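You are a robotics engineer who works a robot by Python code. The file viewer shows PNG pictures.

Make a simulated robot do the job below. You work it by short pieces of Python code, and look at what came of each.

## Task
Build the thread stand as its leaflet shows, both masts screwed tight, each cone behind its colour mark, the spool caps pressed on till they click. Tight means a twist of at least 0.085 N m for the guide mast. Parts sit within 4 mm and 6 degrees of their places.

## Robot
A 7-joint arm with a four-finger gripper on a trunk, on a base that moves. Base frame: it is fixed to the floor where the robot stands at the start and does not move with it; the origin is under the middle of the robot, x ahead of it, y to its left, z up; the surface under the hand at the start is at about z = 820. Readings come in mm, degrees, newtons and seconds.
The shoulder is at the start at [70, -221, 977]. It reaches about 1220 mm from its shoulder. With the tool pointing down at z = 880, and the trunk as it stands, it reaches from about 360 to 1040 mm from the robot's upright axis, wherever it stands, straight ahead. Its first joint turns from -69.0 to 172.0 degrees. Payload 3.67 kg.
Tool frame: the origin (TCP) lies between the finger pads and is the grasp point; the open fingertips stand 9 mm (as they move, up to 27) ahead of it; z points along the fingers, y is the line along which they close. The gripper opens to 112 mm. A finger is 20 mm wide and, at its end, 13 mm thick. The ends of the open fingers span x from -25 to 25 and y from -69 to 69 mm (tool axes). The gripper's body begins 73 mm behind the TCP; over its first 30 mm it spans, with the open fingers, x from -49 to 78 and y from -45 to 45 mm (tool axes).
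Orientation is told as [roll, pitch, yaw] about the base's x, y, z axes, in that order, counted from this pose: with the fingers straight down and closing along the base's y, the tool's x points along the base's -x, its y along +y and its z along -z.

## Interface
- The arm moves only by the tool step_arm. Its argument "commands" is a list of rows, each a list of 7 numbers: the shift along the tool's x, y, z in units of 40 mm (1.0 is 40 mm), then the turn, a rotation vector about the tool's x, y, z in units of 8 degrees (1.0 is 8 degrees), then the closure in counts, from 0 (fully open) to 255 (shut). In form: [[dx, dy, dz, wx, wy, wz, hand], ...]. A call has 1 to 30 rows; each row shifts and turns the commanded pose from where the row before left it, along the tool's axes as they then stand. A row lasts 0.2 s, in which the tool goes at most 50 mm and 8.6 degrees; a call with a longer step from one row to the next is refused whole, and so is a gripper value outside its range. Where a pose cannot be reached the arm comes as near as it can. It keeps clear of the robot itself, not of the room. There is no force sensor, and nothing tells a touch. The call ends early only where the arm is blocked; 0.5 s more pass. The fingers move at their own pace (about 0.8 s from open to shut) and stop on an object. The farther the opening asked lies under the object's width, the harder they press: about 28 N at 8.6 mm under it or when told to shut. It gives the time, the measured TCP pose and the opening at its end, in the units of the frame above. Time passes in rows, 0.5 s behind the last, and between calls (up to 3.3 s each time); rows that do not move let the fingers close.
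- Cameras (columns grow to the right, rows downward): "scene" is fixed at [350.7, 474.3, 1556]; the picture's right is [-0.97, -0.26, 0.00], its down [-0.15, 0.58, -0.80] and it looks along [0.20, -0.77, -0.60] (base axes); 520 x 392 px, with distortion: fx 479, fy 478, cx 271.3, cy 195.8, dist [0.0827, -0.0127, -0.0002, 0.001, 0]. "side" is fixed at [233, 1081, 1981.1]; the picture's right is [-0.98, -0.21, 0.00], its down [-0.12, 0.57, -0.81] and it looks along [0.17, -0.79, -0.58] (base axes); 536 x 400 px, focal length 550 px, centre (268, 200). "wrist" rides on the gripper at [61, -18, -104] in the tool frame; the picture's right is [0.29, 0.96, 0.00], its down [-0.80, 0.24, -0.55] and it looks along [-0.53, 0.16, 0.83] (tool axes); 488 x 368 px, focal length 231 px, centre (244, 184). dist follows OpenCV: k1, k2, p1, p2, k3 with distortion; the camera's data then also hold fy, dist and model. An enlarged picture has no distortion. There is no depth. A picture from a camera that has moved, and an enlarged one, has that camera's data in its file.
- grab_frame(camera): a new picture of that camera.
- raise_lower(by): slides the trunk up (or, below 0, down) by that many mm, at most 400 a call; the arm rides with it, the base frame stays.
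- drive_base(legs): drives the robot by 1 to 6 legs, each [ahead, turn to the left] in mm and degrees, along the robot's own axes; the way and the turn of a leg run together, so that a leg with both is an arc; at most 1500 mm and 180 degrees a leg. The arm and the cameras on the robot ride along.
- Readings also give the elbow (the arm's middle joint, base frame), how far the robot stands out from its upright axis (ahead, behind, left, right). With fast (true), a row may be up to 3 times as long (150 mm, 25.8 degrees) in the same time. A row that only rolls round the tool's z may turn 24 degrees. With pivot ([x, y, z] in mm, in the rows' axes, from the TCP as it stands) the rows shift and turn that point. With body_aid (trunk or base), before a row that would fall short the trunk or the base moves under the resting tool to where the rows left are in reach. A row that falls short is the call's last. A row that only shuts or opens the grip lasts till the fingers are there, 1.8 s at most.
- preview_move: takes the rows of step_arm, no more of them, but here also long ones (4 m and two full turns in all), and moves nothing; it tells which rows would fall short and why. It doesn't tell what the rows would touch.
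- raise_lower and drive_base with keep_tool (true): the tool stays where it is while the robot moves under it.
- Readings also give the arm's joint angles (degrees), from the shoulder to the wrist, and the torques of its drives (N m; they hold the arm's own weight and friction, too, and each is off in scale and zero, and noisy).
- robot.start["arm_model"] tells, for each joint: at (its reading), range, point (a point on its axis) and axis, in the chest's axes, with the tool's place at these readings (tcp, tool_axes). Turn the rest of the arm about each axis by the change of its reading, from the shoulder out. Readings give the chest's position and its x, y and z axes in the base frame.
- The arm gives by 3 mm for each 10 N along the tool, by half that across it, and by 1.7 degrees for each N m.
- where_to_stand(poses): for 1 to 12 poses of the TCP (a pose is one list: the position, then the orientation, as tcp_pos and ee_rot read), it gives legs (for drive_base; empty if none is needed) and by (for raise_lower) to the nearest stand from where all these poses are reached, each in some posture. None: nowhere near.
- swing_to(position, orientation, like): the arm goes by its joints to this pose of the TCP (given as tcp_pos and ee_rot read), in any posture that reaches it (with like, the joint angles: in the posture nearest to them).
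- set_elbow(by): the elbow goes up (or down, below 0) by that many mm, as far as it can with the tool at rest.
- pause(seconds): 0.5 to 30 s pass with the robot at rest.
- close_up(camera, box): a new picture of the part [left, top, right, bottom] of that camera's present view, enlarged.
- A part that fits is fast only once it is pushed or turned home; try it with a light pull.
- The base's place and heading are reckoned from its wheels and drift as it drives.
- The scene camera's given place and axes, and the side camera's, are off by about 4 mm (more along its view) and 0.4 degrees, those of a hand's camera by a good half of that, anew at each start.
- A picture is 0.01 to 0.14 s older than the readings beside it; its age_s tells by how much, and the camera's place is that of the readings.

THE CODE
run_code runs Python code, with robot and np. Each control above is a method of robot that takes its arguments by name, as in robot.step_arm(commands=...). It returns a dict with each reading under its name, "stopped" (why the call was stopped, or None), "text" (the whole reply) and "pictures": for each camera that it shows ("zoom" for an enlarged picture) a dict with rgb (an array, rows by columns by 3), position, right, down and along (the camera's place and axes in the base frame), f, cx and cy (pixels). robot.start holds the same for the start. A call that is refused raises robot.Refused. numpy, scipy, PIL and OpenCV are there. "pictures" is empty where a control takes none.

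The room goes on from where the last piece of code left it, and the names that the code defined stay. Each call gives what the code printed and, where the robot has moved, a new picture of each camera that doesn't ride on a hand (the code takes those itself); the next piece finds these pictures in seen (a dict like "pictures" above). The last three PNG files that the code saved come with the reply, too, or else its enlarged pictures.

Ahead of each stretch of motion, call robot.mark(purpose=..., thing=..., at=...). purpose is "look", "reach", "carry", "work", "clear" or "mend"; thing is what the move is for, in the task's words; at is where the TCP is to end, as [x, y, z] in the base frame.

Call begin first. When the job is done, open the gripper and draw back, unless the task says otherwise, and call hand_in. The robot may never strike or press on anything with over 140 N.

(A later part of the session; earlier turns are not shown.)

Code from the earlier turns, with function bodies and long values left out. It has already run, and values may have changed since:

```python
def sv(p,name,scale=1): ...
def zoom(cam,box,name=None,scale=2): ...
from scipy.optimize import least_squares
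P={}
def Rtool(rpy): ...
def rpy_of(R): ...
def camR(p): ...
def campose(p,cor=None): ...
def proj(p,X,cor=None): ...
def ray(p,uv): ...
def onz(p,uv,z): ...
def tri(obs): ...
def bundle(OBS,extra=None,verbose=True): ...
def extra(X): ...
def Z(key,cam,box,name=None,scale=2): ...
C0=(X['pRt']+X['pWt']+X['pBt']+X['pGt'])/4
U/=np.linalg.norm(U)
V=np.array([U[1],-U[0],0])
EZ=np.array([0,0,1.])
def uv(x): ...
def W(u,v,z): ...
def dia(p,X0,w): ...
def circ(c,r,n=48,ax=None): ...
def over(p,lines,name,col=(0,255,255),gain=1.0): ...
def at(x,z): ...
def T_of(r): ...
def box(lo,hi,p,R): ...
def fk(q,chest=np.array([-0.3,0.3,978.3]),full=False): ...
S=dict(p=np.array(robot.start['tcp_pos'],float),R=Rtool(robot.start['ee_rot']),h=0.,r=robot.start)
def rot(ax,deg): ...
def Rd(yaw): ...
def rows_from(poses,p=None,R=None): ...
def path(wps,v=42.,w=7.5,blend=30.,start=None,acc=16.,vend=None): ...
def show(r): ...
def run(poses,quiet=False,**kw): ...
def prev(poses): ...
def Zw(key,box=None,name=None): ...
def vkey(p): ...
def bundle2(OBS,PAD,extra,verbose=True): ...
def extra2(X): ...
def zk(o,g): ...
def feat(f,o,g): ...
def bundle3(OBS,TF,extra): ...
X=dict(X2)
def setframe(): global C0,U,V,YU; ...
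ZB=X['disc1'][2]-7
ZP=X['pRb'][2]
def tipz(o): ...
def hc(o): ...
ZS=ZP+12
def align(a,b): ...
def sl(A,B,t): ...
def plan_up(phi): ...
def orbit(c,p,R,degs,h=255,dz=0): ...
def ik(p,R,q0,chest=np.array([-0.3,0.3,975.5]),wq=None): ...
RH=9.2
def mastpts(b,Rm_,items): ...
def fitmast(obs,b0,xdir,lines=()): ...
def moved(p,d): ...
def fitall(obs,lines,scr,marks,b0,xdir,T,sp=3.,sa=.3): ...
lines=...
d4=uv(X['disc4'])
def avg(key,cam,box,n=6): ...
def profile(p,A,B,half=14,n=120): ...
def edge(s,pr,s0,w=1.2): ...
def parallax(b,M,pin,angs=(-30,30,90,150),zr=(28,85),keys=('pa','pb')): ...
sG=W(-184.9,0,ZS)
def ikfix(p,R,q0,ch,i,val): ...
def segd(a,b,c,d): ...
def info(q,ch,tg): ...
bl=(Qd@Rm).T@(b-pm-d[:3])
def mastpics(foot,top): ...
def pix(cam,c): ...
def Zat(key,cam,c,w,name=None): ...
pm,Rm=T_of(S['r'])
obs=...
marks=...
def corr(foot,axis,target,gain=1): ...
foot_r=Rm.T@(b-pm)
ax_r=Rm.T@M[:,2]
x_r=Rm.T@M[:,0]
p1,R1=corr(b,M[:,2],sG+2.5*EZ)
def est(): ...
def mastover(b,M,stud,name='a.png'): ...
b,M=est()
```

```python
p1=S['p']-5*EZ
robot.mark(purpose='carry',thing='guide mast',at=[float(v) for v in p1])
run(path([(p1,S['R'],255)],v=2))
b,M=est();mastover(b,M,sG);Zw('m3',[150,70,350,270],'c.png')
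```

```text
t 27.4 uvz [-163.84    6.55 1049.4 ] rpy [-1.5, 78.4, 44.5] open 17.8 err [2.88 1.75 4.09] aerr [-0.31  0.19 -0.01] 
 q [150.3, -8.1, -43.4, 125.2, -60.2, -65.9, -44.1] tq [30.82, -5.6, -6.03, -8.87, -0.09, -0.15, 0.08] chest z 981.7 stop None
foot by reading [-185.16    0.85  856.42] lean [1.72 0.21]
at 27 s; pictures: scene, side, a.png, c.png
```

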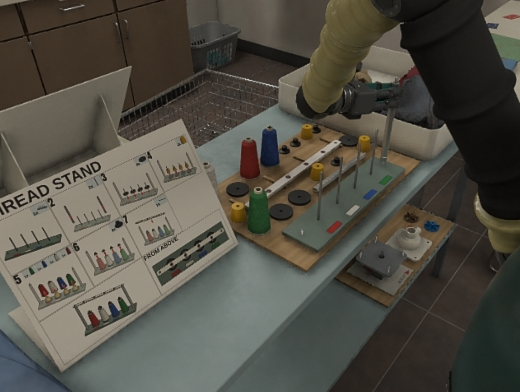

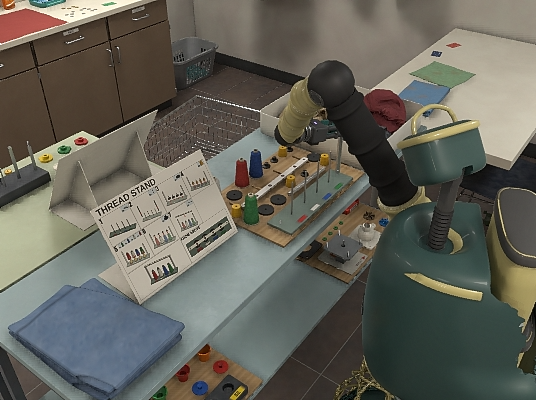

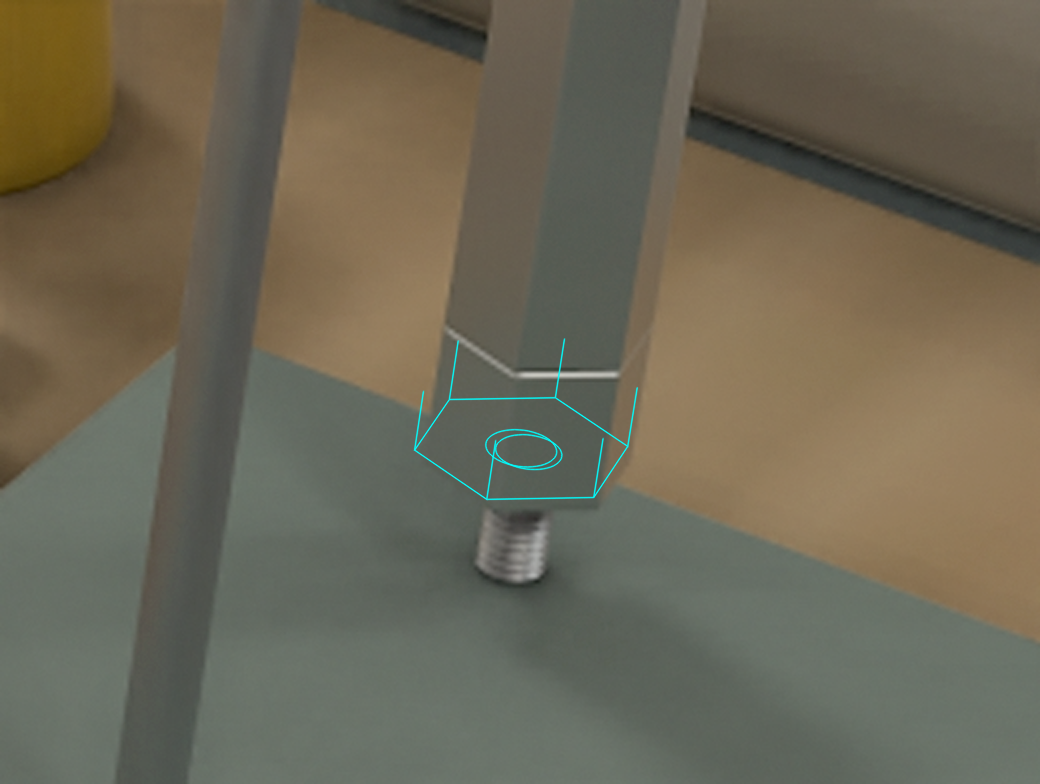

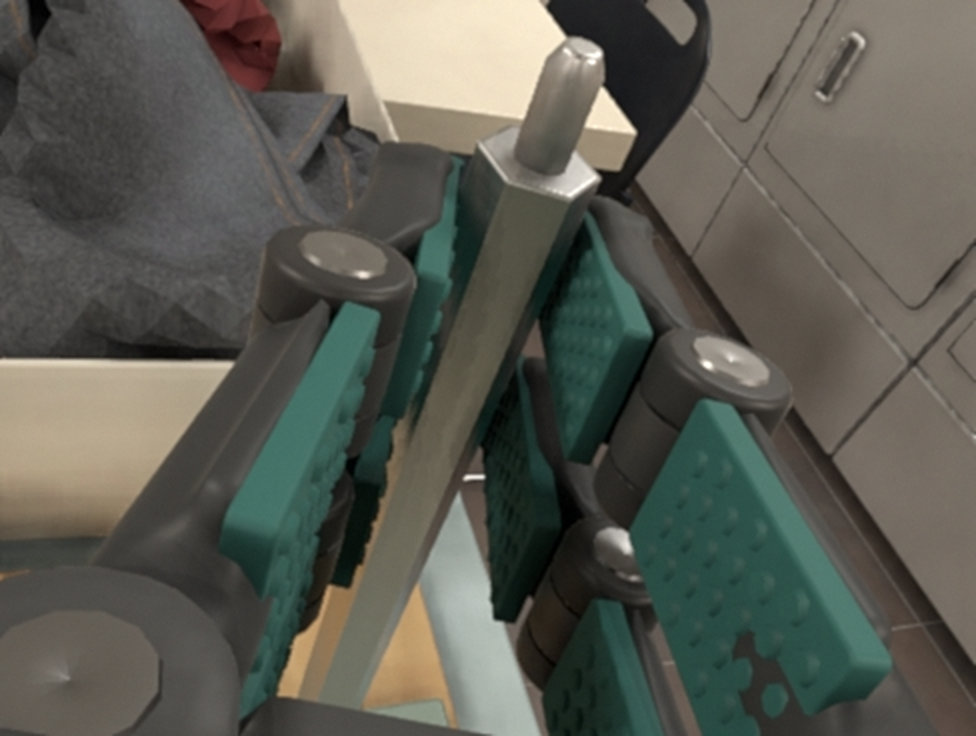

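```python
avg('pa','scene',[345,110,431,175],5);avg('pb','side',[290,135,379,201],5)
bb=at(sG,ZS-1);parallax(bb,M,X['pGt'],zr=(18,55));parallax(bb,M,X['pGt'],zr=(1,11),angs=(30,90));parallax(bb,M,X['pGt'],zr=(40,70),angs=(30,90))
Zat('m4','side',sG+6*EZ,14,'b.png')
obs=[('m1',a,0,RH,u,2) for a,u in [(-30,(423,459)),(90,(597,509)),(150,(631,461))]]+[('m1',a,'seam',RH,u,2) for a,u in [(-30,(445,327)),(30,(514,375)),(90,(619,375))]]
for z in (854.5,855.5,856.5):
    f=lambda x:np.concatenate([proj(P['m1'],mastpts(np.array([x[0],x[1],z]),rot(EZ,x[2])@M,[(a,13.6 if zz=='seam' else 0,RH)]))[0]-u for k,a,zz,r_,u,s in obs])
    s=least_squares(f,[sG[0],sG[1],0]);print(z,uv([s.x[0],s.x[1],z]),np.round(s.fun))
```

```text
pa pin [-2.84  3.04] 0.1 mast [-8.83 -2.2   6.64  8.83] [0.22 0.33 0.03 0.03] [-0.41 -0.91  0.  ]
pb pin [-2.92  2.96] 0.02 mast [-8.99 -2.82  6.17  8.99] [ 0.29  0.34 -0.04  0.07] [-0.47 -0.88  0.  ]
[-1.96  0.73  0.  ]
[-1.21  0.28  0.  ]
[-0.02  0.08  0.  ]
[-1.45  0.71  0.  ]
pa pin [-2.84  3.04] 0.1 mast [-2.2   6.64] [ 0.07 -0.02] [-0.41 -0.91  0.  ]
pb pin [-2.92  2.96] 0.02 mast [-2.82  6.17] [ 0.38 -0.15] [-0.47 -0.88  0.  ]
[-5.05  2.27  0.  ]
[ 0.85 -0.25  0.  ]
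pa pin [-2.84  3.04] 0.1 mast [-2.2   6.64] [0.31 0.08] [-0.41 -0.91  0.  ]
pb pin [-2.92  2.96] 0.02 mast [-2.82  6.17] [0.33 0.02] [-0.47 -0.88  0.  ]
[-1.27  0.32  0.  ]
[-0.2   0.11  0.  ]
854.5 [-186.79    0.77  854.5 ] [-2.  1.  2.  1.  4. -2. -4. -1. -2.  1.  1.  0.]
855.5 [-185.28    0.11  855.5 ] [-2.  1.  2.  1.  4. -2. -4. -1. -2.  1.  1.  0.]
856.5 [-183.77   -0.56  856.5 ] [-2.  1.  2.  1.  4. -2. -4. -1. -2.  1.  1. -0.]
at 27 s; pictures: b.png
```

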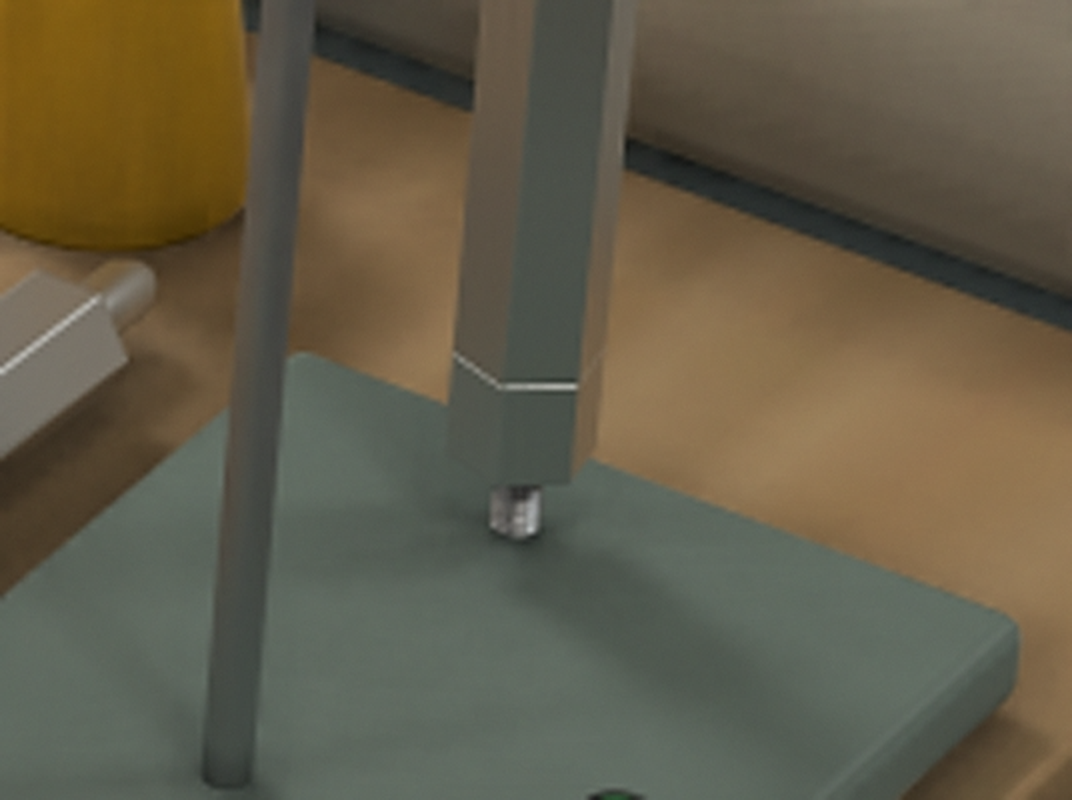

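```python
def ease(tot,step):
    n=int(np.ceil(abs(tot)/step))+2;w=np.ones(n);w[0]=w[-1]=.35;w[1]=w[-2]=.75;return np.cumsum(w)/w.sum()*tot
ps=orbit(sG,S['p'],S['R'],ease(-40,5),dz=-0.2)
prev(orbit(sG,S['p'],S['R'],ease(-85,5),dz=-0.2))
robot.mark(purpose='work',thing='guide mast',at=[float(v) for v in ps[-1][0]])
r=run(ps);print(uv(np.array(r['elbow'])))
b,M=est();mastover(b,M,sG);Zw('m3',[150,70,350,270],'c.png')
```

```text
would fall short: row 18 (row 18: joint 6 at its end (1 is at the shoulder); short by 2.0 mm and 4.0 degrees; the last pose is in reach with the trunk moved by 100.0 mm; with body_aid the robot looks for a place from which the rows are in reach)
t 29.8 uvz [-171.84   17.8  1048.5 ] rpy [0.5, 77.8, 6.5] open 17.8 err [2.22 2.43 3.39] aerr [ 0.35 -0.21  0.04] 
 q [142.0, 3.7, -49.3, 105.2, -35.6, -95.3, -48.2] tq [36.27, -14.22, -7.98, -11.52, -1.01, -0.31, 0.51] chest z 981.6 stop None
[ 185.17  -95.89 1375.4 ]
foot by reading [-182.32    0.81  855.29] lean [-1.33  0.05]
at 30 s; pictures: scene, side, a.png, c.png
```

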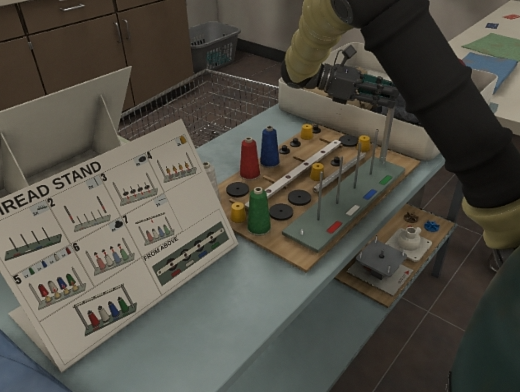

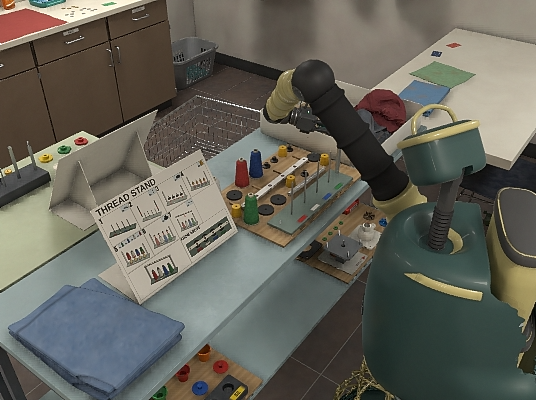

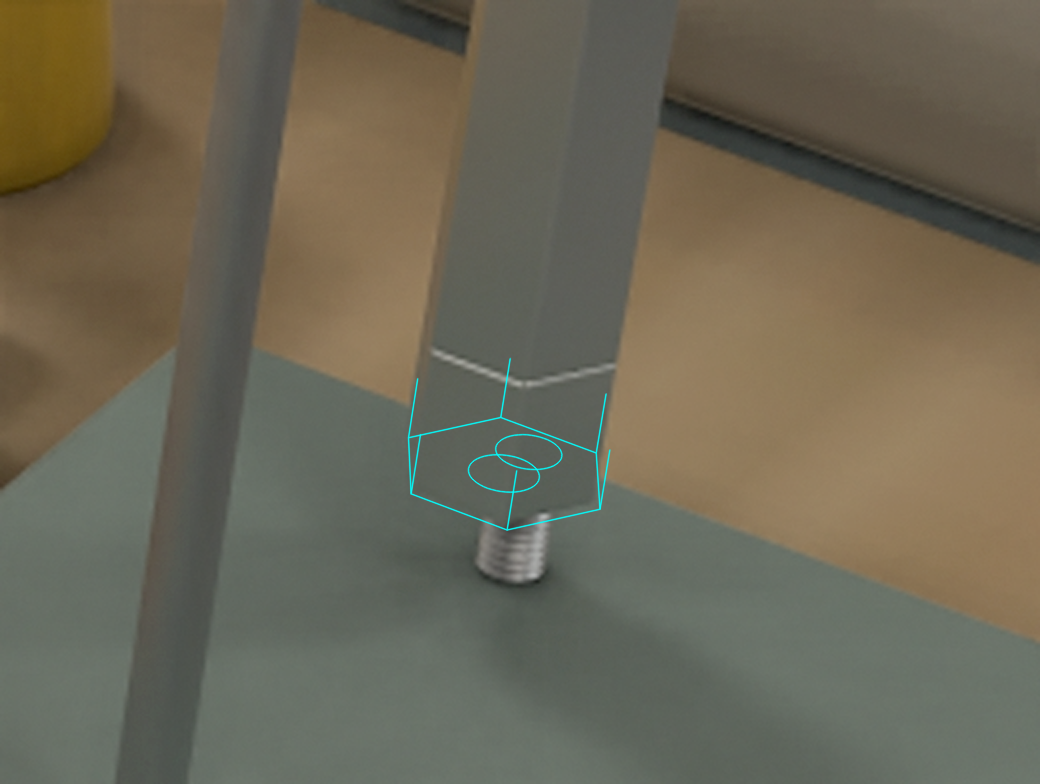

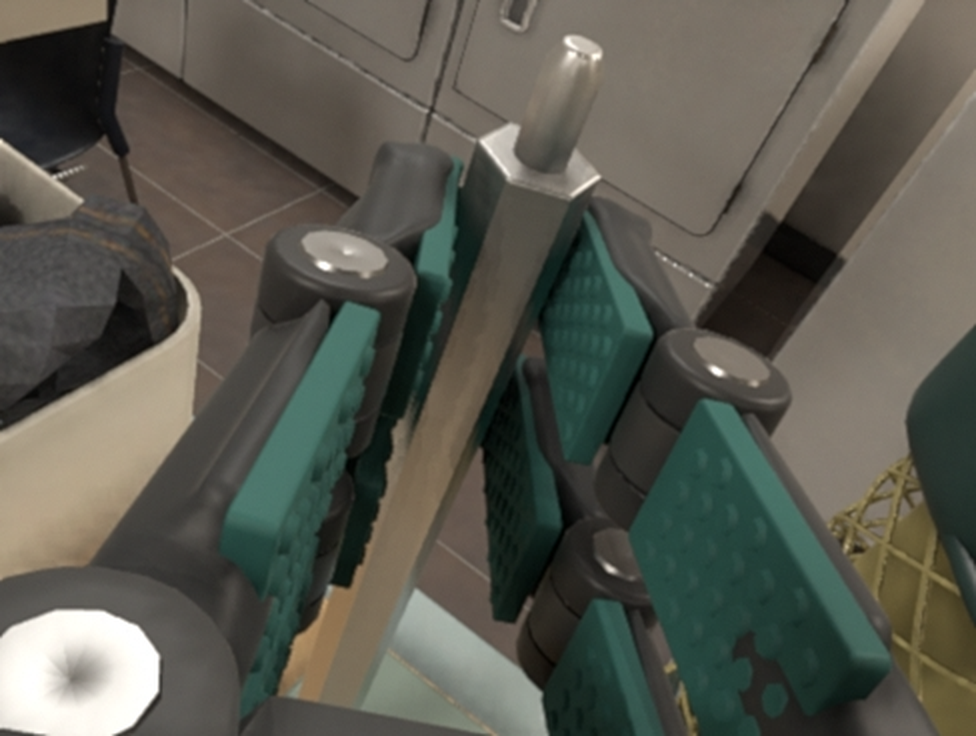

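```python
avg('pa','scene',[345,110,431,175],5);avg('pb','side',[290,135,379,201],5)
obs=[('m1',a,0,RH,u,2) for a,u in [(30,(412,488)),(90,(506,520)),(150,(597,501))]]+[('m1',a,'seam',RH,u,2) for a,u in [(30,(431,351)),(90,(524,385)),(150,(615,365))]]
for z in (854.5,856.5,855.5):
    f=lambda x:np.concatenate([proj(P['m1'],mastpts(np.array([x[0],x[1],z]),rot(EZ,x[2])@M,[(a,13.6 if zz=='seam' else 0,RH)]))[0]-u for k,a,zz,r_,u,s in obs])
    s=least_squares(f,[sG[0],sG[1],0]);print(z,uv([s.x[0],s.x[1],z]),s.x[2],np.round(s.fun))
bb=np.array([s.x[0],s.x[1],z]);parallax(bb,rot(EZ,s.x[2])@M,X['pGt'],zr=(18,55),angs=(30,90,150))
sv(P['pa'],'a.png',2);sv(P['pb'],'b.png',2);Zw('m6',[170,210,290,300],'c.png')
```

```text
854.5 [-184.5     2.25  854.5 ] 0.7747947076901343 [-4. -2. -1.  1. -0. -1. -1.  0.  3.  1.  4. -0.]
856.5 [-181.5     0.92  856.5 ] 0.8082199280212912 [-4. -2. -1.  2. -0. -1. -2. -0.  3.  1.  4. -0.]
855.5 [-183.      1.58  855.5 ] 0.7914323157898154 [-4. -2. -1.  2. -0. -1. -2. -0.  3.  1.  4. -0.]
pa pin [-2.84  3.04] 0.1 mast [-7.33  1.14  8.48] [ 0.27  0.28 -0.14] [-0.4  -0.92 -0.  ]
pb pin [-2.94  2.98] 0.02 mast [-7.7   0.51  8.21] [-0.36  0.3  -0.29] [-0.47 -0.88 -0.  ]
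[ 7.23 -3.38  0.  ]
[-1.42  0.43  0.  ]
[ 1.   -0.17  0.  ]
at 30 s; pictures: a.png, b.png, c.png
```

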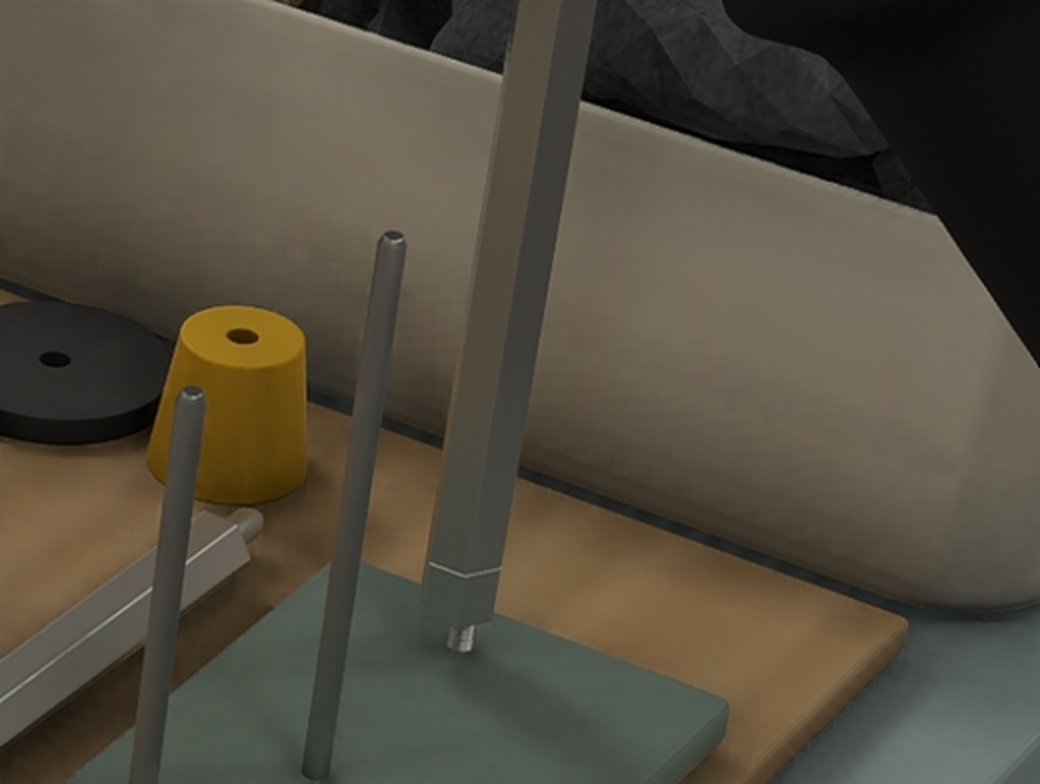

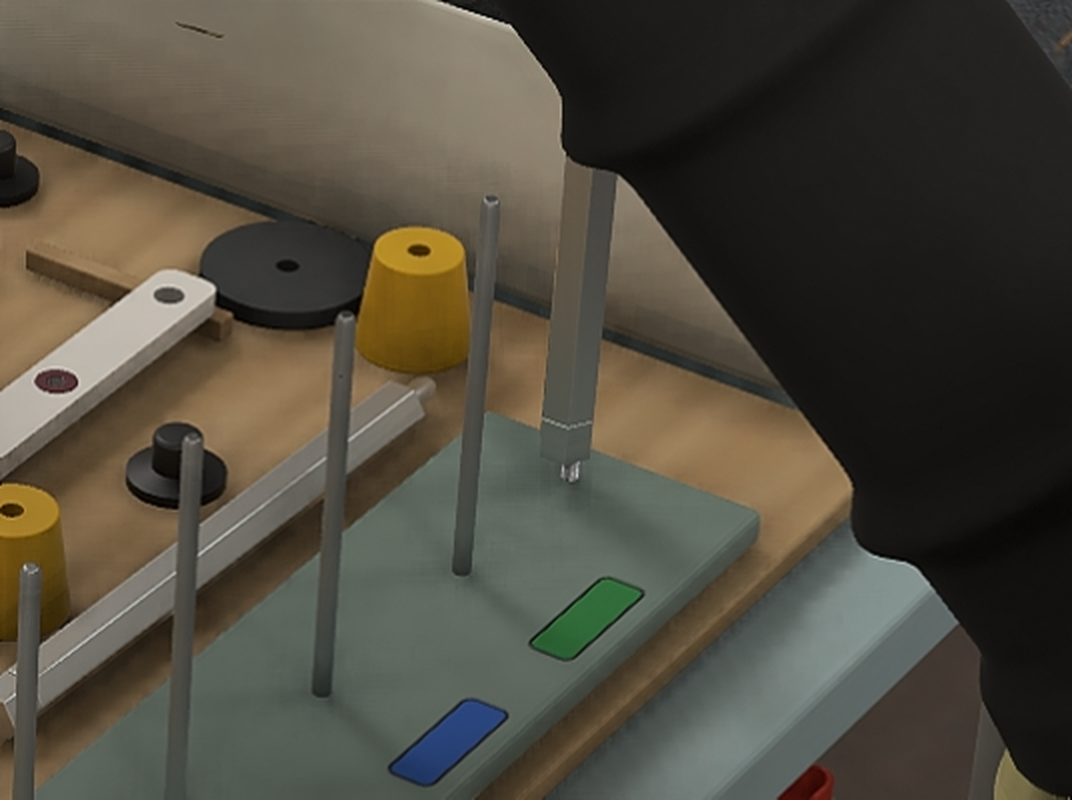

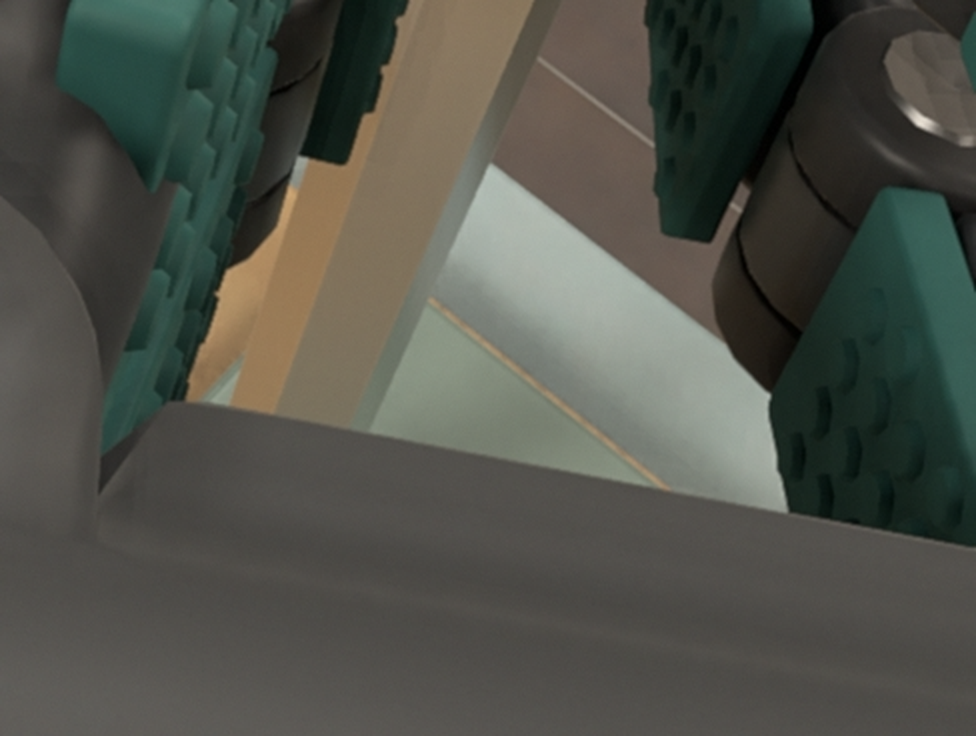

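```python
Zw('m6',[185,225,266,286],'a.png');Zat('m2','scene',sG+205*EZ+18*U+15*V,28,'b.png');Zw('m5',None,'c.png')
```

```text
at 30 s; pictures: a.png, b.png, c.png
```

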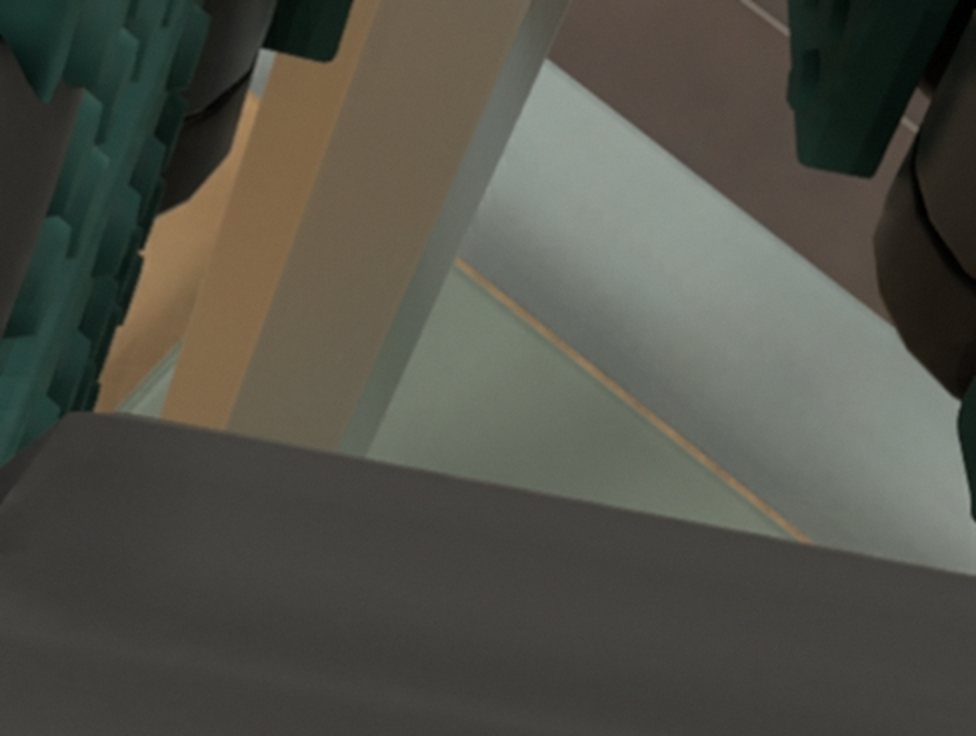

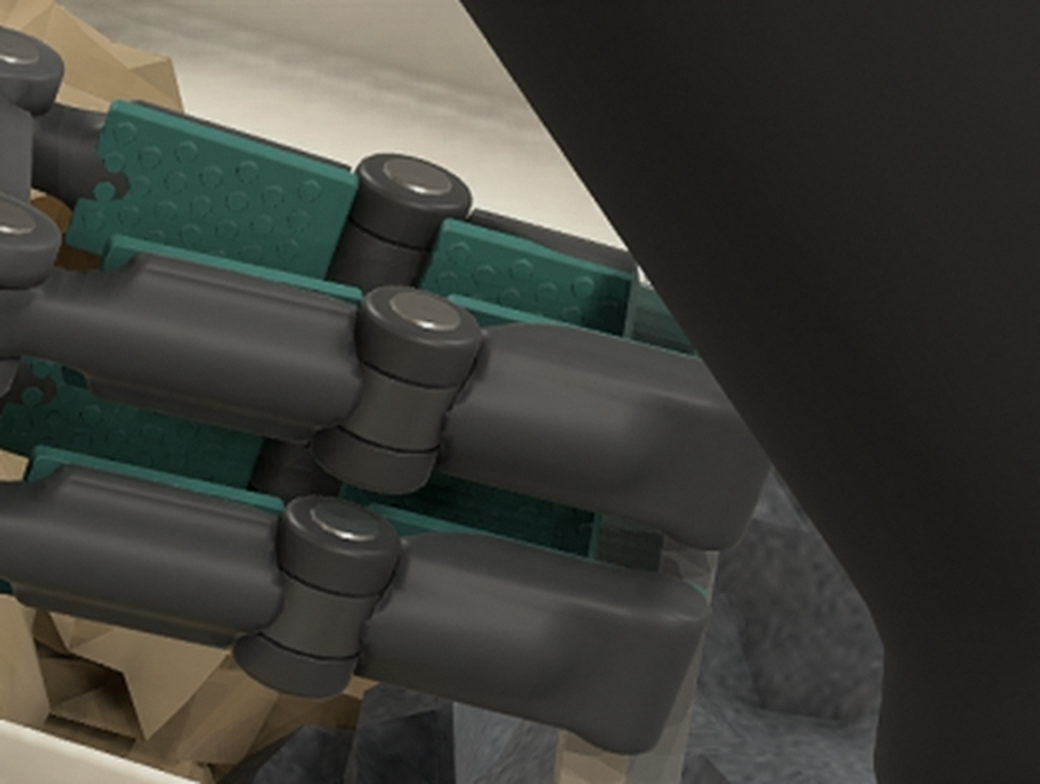

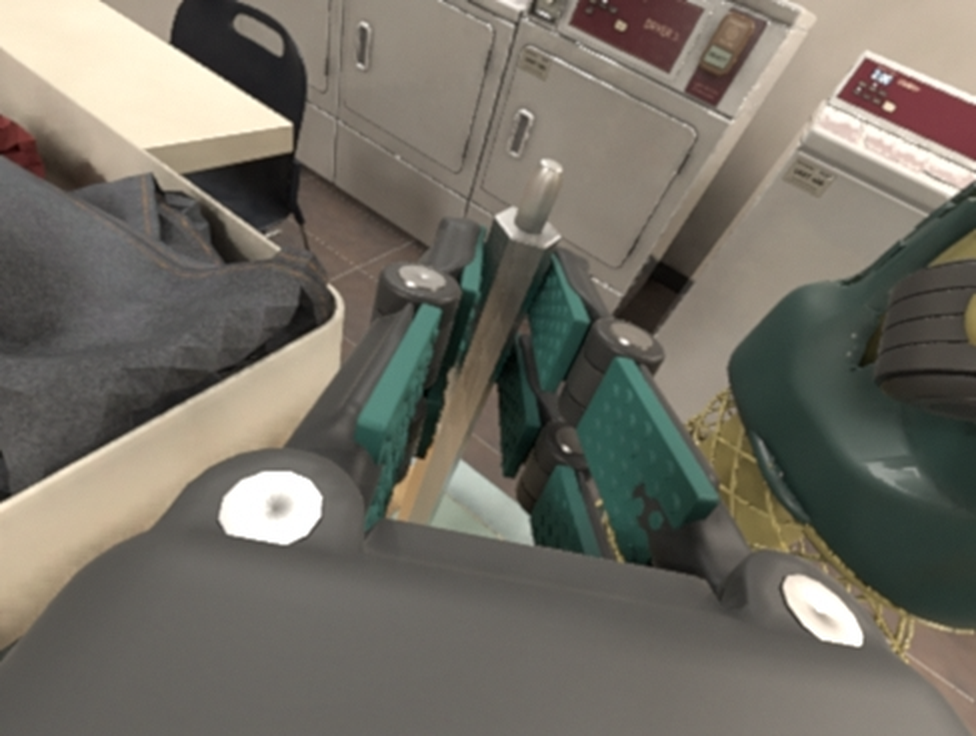

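```python
pm,Rm=T_of(S['r'])
_feat=feat
def feat(f,o,g): return _feat(f,o if o or len(S['r'])==0 else S['r']['opening'],g)
obs2=obs+[('m3',a,'top',RH,u,2) for a,u in [(-90,(479,140)),(-30,(507,182)),(30,(569,198)),(90,(598,176)),(-150,(513,124))]]+[('m3',0,'tip',0,(581,44),2)]
lines2=[('m6',-90,(274,55),4),('m6',-90,(160,415),4),('m6',-30,(375,0),4),('m6',-30,(228,428),4),('m6',90,(572,0),4),('m6',90,(365,457),4)]
marks=[('m6',(178,346),ZP,0,-203.9,.6),('m6',(120,410),ZP,0,-203.9,.6),('m6',(455,265),ZP,1,-55.4,1.),('m6',(790,538),ZP,1,-55.4,1.)]
b,M,d=fitall(obs2,lines2,[('m2',('K',1,-1),(416,178)),('m2',('K',1,1),(424,310))],marks,pm+Rm@foot_r,-Rm[:,2],(pm,Rm))
```

```text
foot [-180.85    0.66  856.93] sd [0.15 0.55 0.37] top [-182.76   -1.   1076.72] par [16.16 13.62 -0.05] d [-0.8  -0.15 -1.35] [ 0.13 -0.43 -0.03] 
res [-2.  -1.1 -0.6  0.9 -0.1 -0.1 -0.2 -0.3  2.1  0.5  2.8  0.1 -2.5  0.  -0.9 -1.2  1.4  0.5  1.4  0.8 -2.9 -0.8  0.6  0.2  0.2  0.4 -1.1  0.5 -0.
 -0.5 -0.4 -1.1 -0.1  0.7 -0.4  0.1 -0.2 -0.2  0.2 -0.2 -0.2 -0.2 -0.2 -0.5  0.4 -1.4 -0.1]
at 30 s; pictures: none, as the robot has not moved
```

```python
foot_r=Rm.T@(b-pm);ax_r=Rm.T@M[:,2];x_r=Rm.T@M[:,0]
Q=align(M[:,2],EZ)
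tgt=at(sG,b[2])+3.3*EZ
p1=tgt+Q@(S['p']-b);R1=Q@S['R']
robot.mark(purpose='mend',thing='guide mast',at=[float(v) for v in p1])
run([(S['p']+2*EZ,S['R'],255),(S['p']+3.3*EZ,S['R'],255),((S['p']+3.3*EZ+p1)/2,sl(S['R'],R1,.5),255),(p1,R1,255)])
b,M=est();mastover(b,M,sG);Zw('m6',[185,225,266,286],'b.png');Zat('m2','scene',sG+205*EZ+18*U+15*V,28,'c.png')
```

```text
t 31.1 uvz [-175.77   16.6  1051.5 ] rpy [-1.8, 78.8, 4.2] open 17.8 err [0.7  0.48 3.27] aerr [ 0.07  0.14 -0.01] 
 q [141.5, 3.7, -49.7, 105.0, -36.2, -95.5, -48.2] tq [39.3, -17.09, -8.94, -12.62, -1.62, -1.47, 0.23] chest z 982.7 stop None
foot by reading [-187.77   -2.69  860.3 ] lean [1.54 0.81]
at 31 s; pictures: scene, side, a.png, b.png, c.png
```

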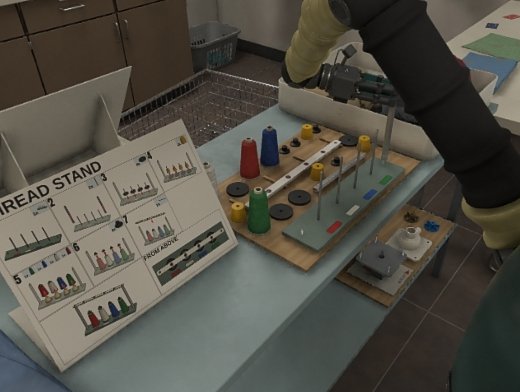

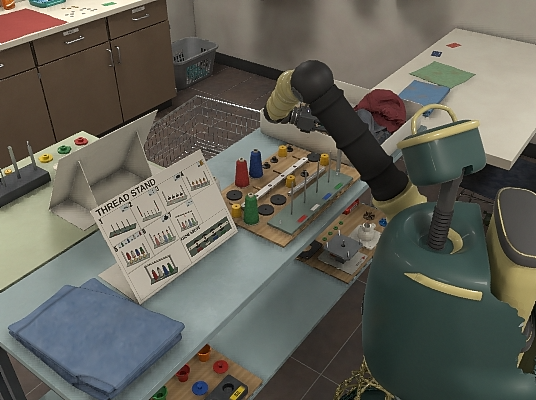

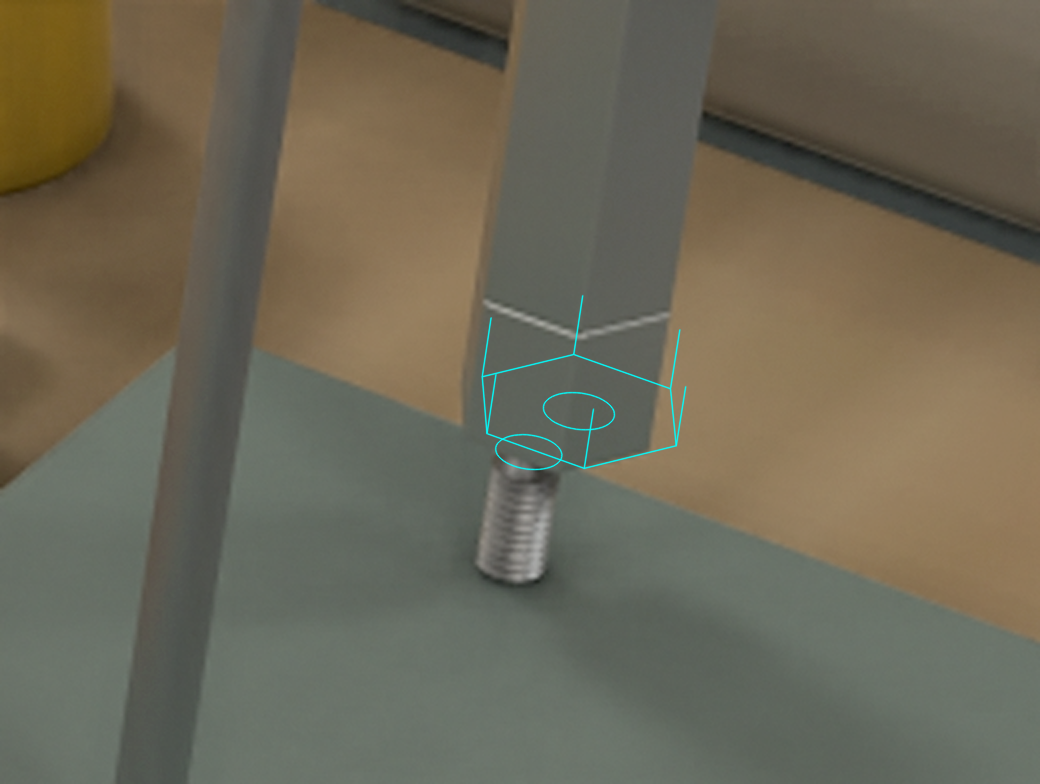

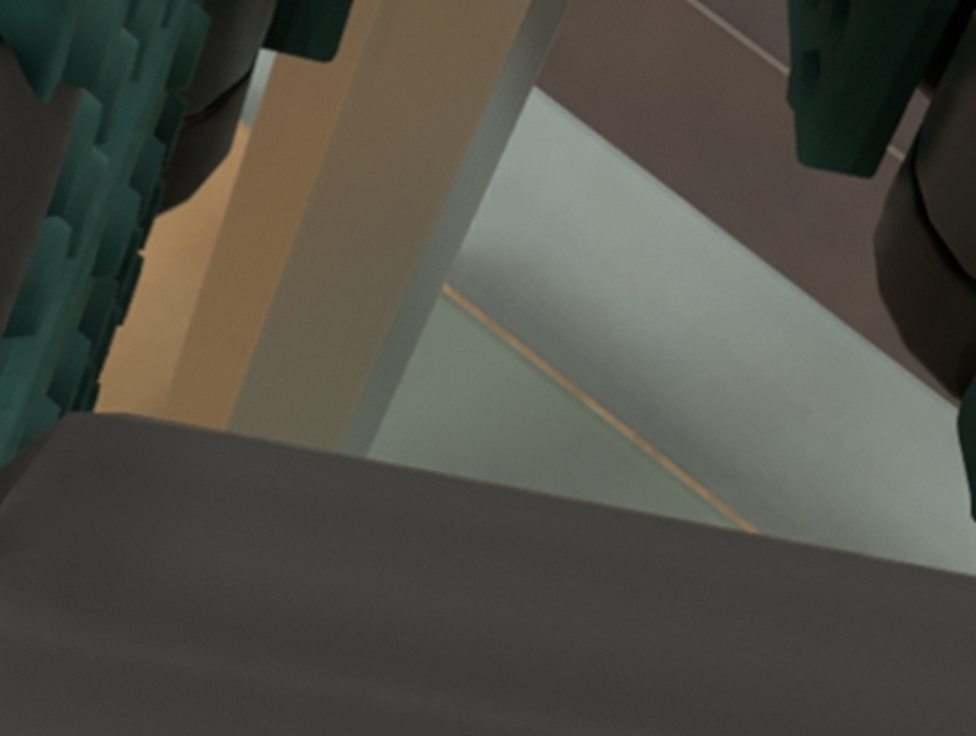

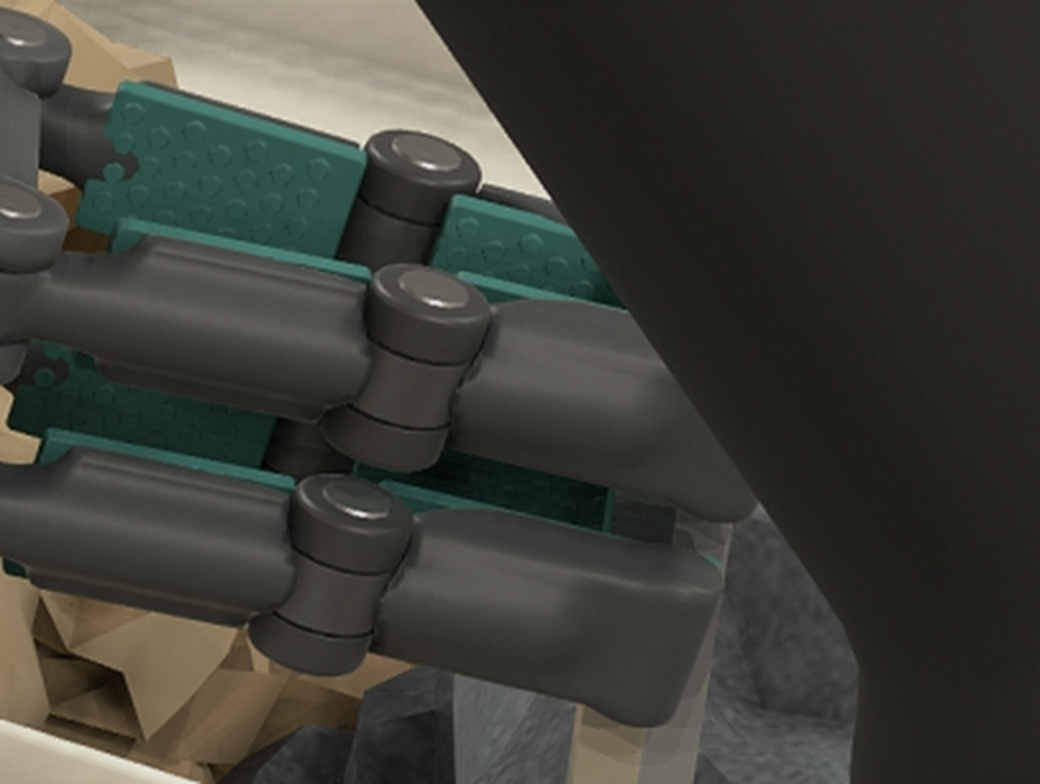

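```python
pm,Rm=T_of(S['r']);Zw('m3',[150,70,350,270]);Zw('m5',None)
obs=[('m1',a,0,RH,u,2) for a,u in [(90,(560,472)),(150,(651,451))]]+[('m1',a,'seam',RH,u,2) for a,u in [(30,(484,302)),(90,(578,337)),(150,(669,315))]]
obs2=obs+[('m3',a,'top',RH,u,2) for a,u in [(-90,(479,140)),(-30,(507,182)),(30,(569,198)),(90,(598,176)),(-150,(513,124))]]+[('m3',0,'tip',0,(581,44),2)]
marks=[('m6',(443,290),ZP,1,-55.5,.5),('m6',(741,529),ZP,1,-55.5,.5)]
b,M,d=fitall(obs2,lines2,[('m2',('K',1,-1),(425,153)),('m2',('K',1,1),(433,288))],marks,pm+Rm@foot_r,-Rm[:,2],(pm,Rm))
avg('pa','scene',[345,110,431,175],5);avg('pb','side',[290,135,379,201],5);parallax(b,M,X['pGt'],zr=(18,55),angs=(30,90,150));sv(P['m3'],'a.png',2)
for z in (858,859,860): 
    f=lambda x:np.concatenate([proj(P['m1'],mastpts(np.array([x[0],x[1],z]),rot(EZ,x[2])@M,[(a,13.6 if zz=='seam' else 0,RH)]))[0]-u for k,a,zz,r_,u,s in obs])
    s=least_squares(f,[sG[0],sG[1],0]);print(z,uv([s.x[0],s.x[1],z]))
```

```text
foot [-189.37    0.25  857.99] sd [0.16 1.74 1.04] top [-188.38   -0.98 1077.79] par [16.43 13.62 -0.03] d [-0.95  1.5  -2.28] [ 0.08 -0.27 -0.01] 
res [-1.1  0.  -0.5 -0.2 -0.4 -0.3  1.1  0.1  2.   0.4 -1.8  0.1 -0.6 -1.9  1.  -0.1  0.8  1.  -2.4 -0.   0.6  0.3  0.   0.4 -1.   0.7 -0.  -0.7 -0.2
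 -0.7 -0.1  0.6 -0.  -0.1  0.4 -0.2 -0.1  0.3 -0.5 -0.8  0.3 -0.9 -0. ]
pa pin [-2.84  3.04] 0.1 mast [-7.34  1.13  8.47] [-0.29 -0.22 -0.28] [-0.4  -0.92 -0.  ]
pb pin [-2.92  2.95] 0.02 mast [-7.72  0.48  8.2 ] [-0.42 -0.41 -0.73] [-0.46 -0.89 -0.  ]
[0.75 0.1  0.  ]
[ 1.47 -0.29  0.  ]
[ 4.91 -1.73  0.  ]
858 [-189.32    0.33  858.  ]
859 [-187.8    -0.33  859.  ]
860 [-186.27   -0.99  860.  ]
at 31 s; pictures: a.png
```

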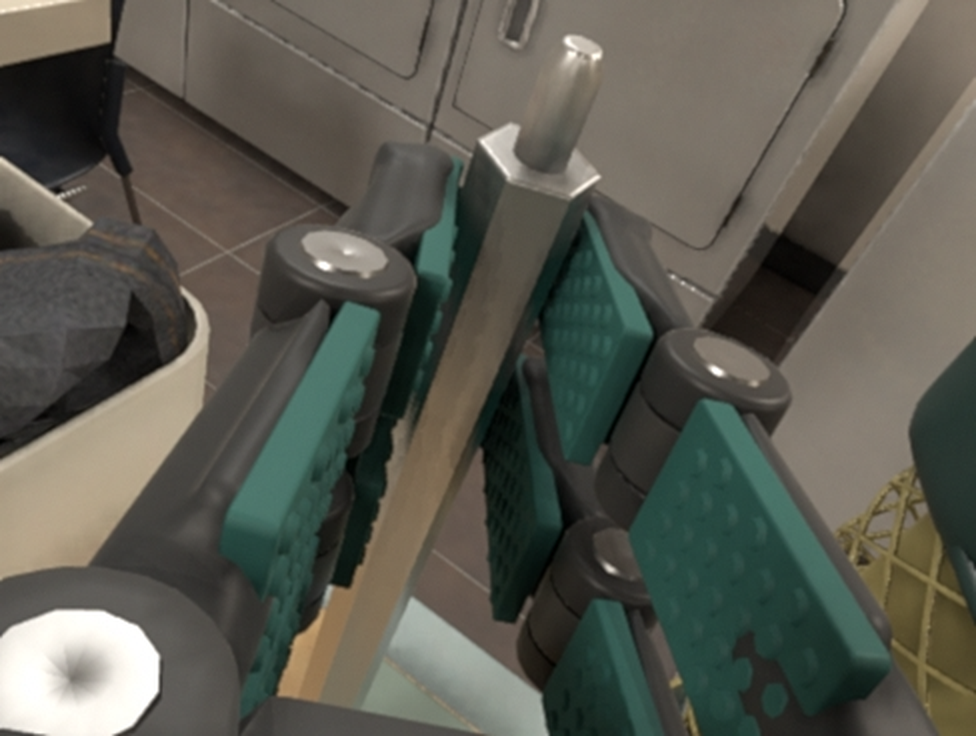

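```python
b=W(-188.2,-0.15,858.7);foot_r=Rm.T@(b-pm);ax_r=Rm.T@M[:,2];x_r=Rm.T@M[:,0]
p1=S['p']+3.3*U+0.15*V
robot.mark(purpose='mend',thing='guide mast',at=[float(v) for v in p1])
run([((S['p']+p1)/2,S['R'],255),(p1,S['R'],255)])
b,M=est();mastover(b,M,sG);Zw('m6',[185,225,266,286],'b.png');Zat('m2','scene',sG+205*EZ+18*U+15*V,28,'c.png')
```

```text
t 31.8 uvz [-171.88   16.72 1050.6 ] rpy [-1.8, 78.8, 4.2] open 17.8 err [1.29 0.45 2.37] aerr [ 0.07  0.14 -0.01] 
 q [141.5, 3.4, -49.5, 105.1, -36.0, -95.6, -48.1] tq [38.79, -16.61, -8.89, -12.38, -1.43, -1.42, 0.24] chest z 982.7 stop None
foot by reading [-184.31   -0.03  857.8 ] lean [ 1.   -1.23]
at 32 s; pictures: scene, side, a.png, b.png, c.png
```

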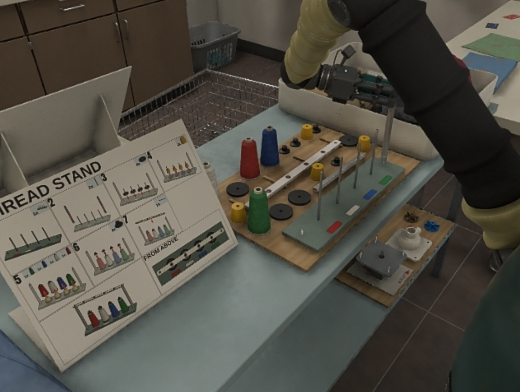

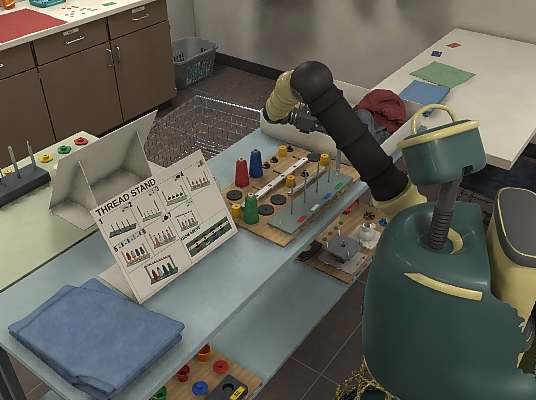

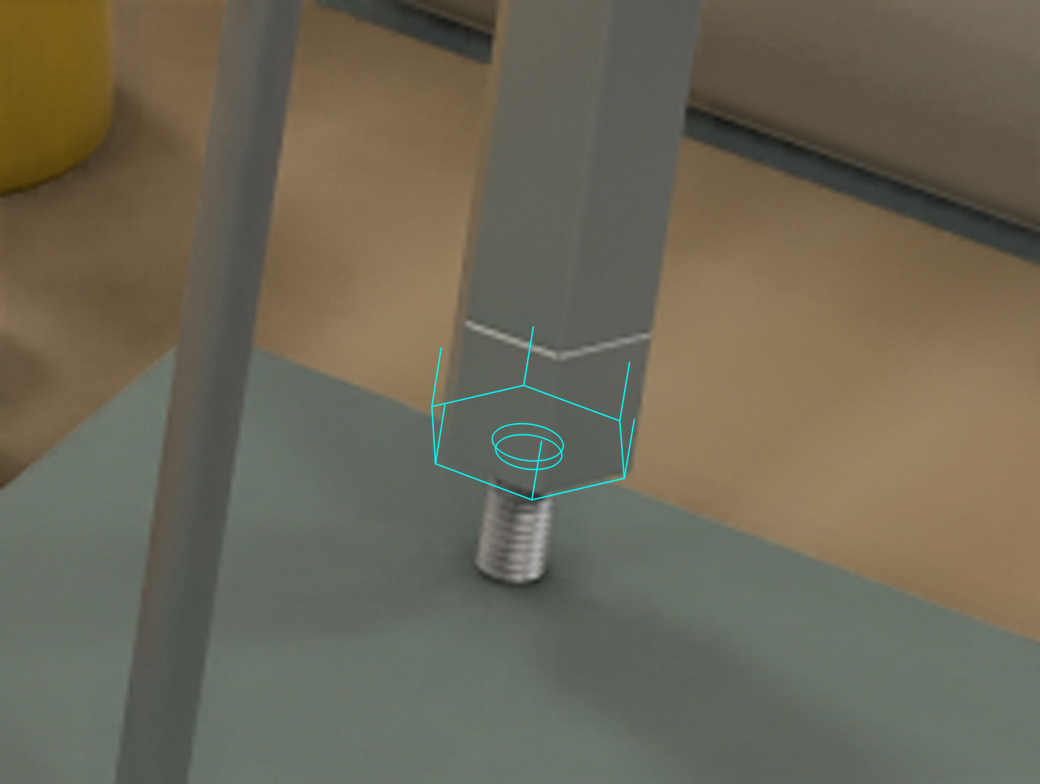

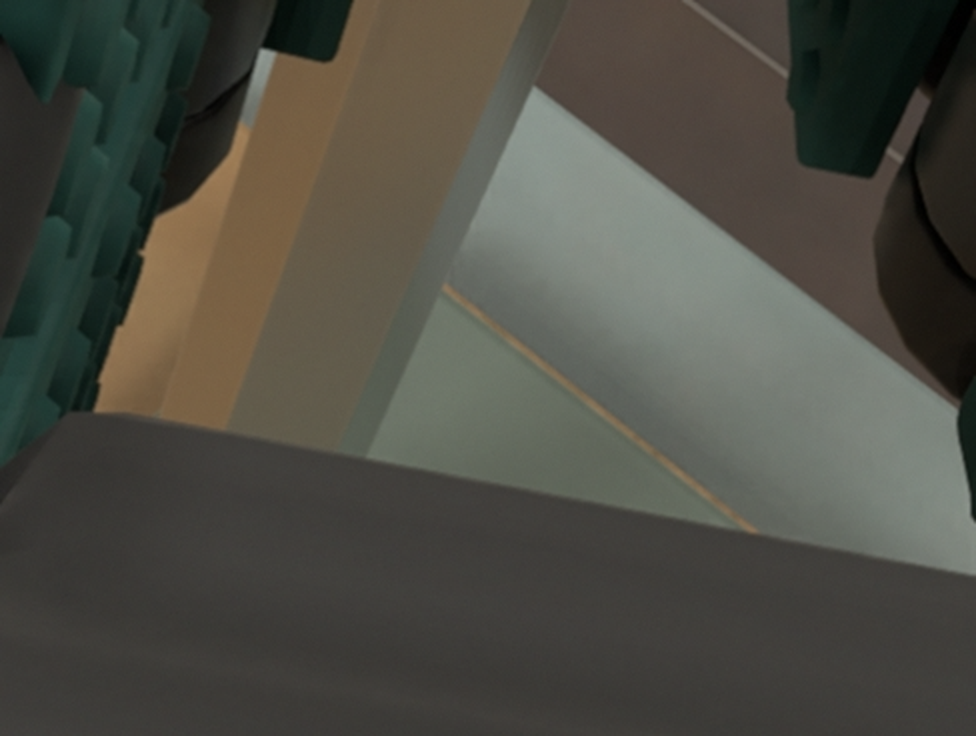

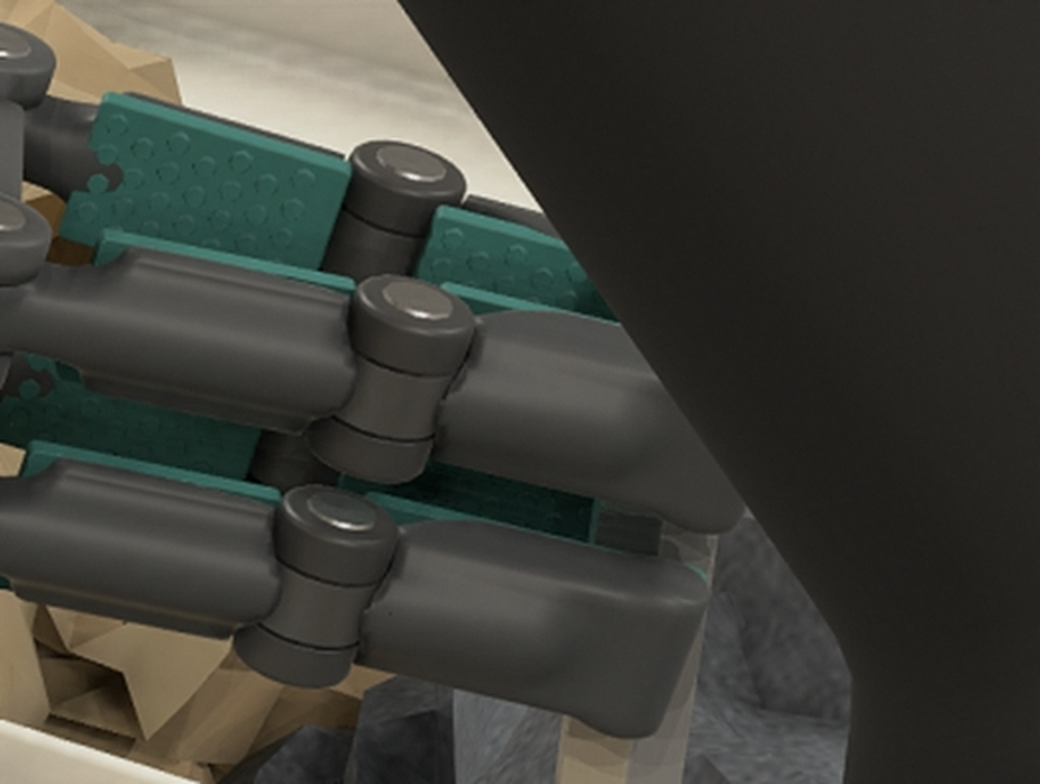

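```python
p1=S['p']+0.28*U+0.62*V
robot.mark(purpose='carry',thing='guide mast',at=[float(v) for v in p1-4*EZ])
run([(p1,S['R'],255)]+[(p1-z*EZ,S['R'],255) for z in (1,2,3,4)])
b,M=est();mastover(b,M,sG);Zw('m6',[185,225,266,286],'b.png')
```

```text
t 32.8 uvz [-172.16   17.07 1048.7 ] rpy [-1.5, 79.0, 4.2] open 17.8 err [0.73 0.18 4.47] aerr [ 0.11  0.35 -0.31] 
 q [141.2, 3.5, -49.4, 105.1, -35.9, -95.6, -48.0] tq [38.03, -14.01, -7.65, -11.21, -0.45, -0.23, 0.26] chest z 982.9 stop None
foot by reading [-184.65   -0.43  855.97] lean [ 1.17 -0.44]
at 33 s; pictures: scene, side, a.png, b.png
```

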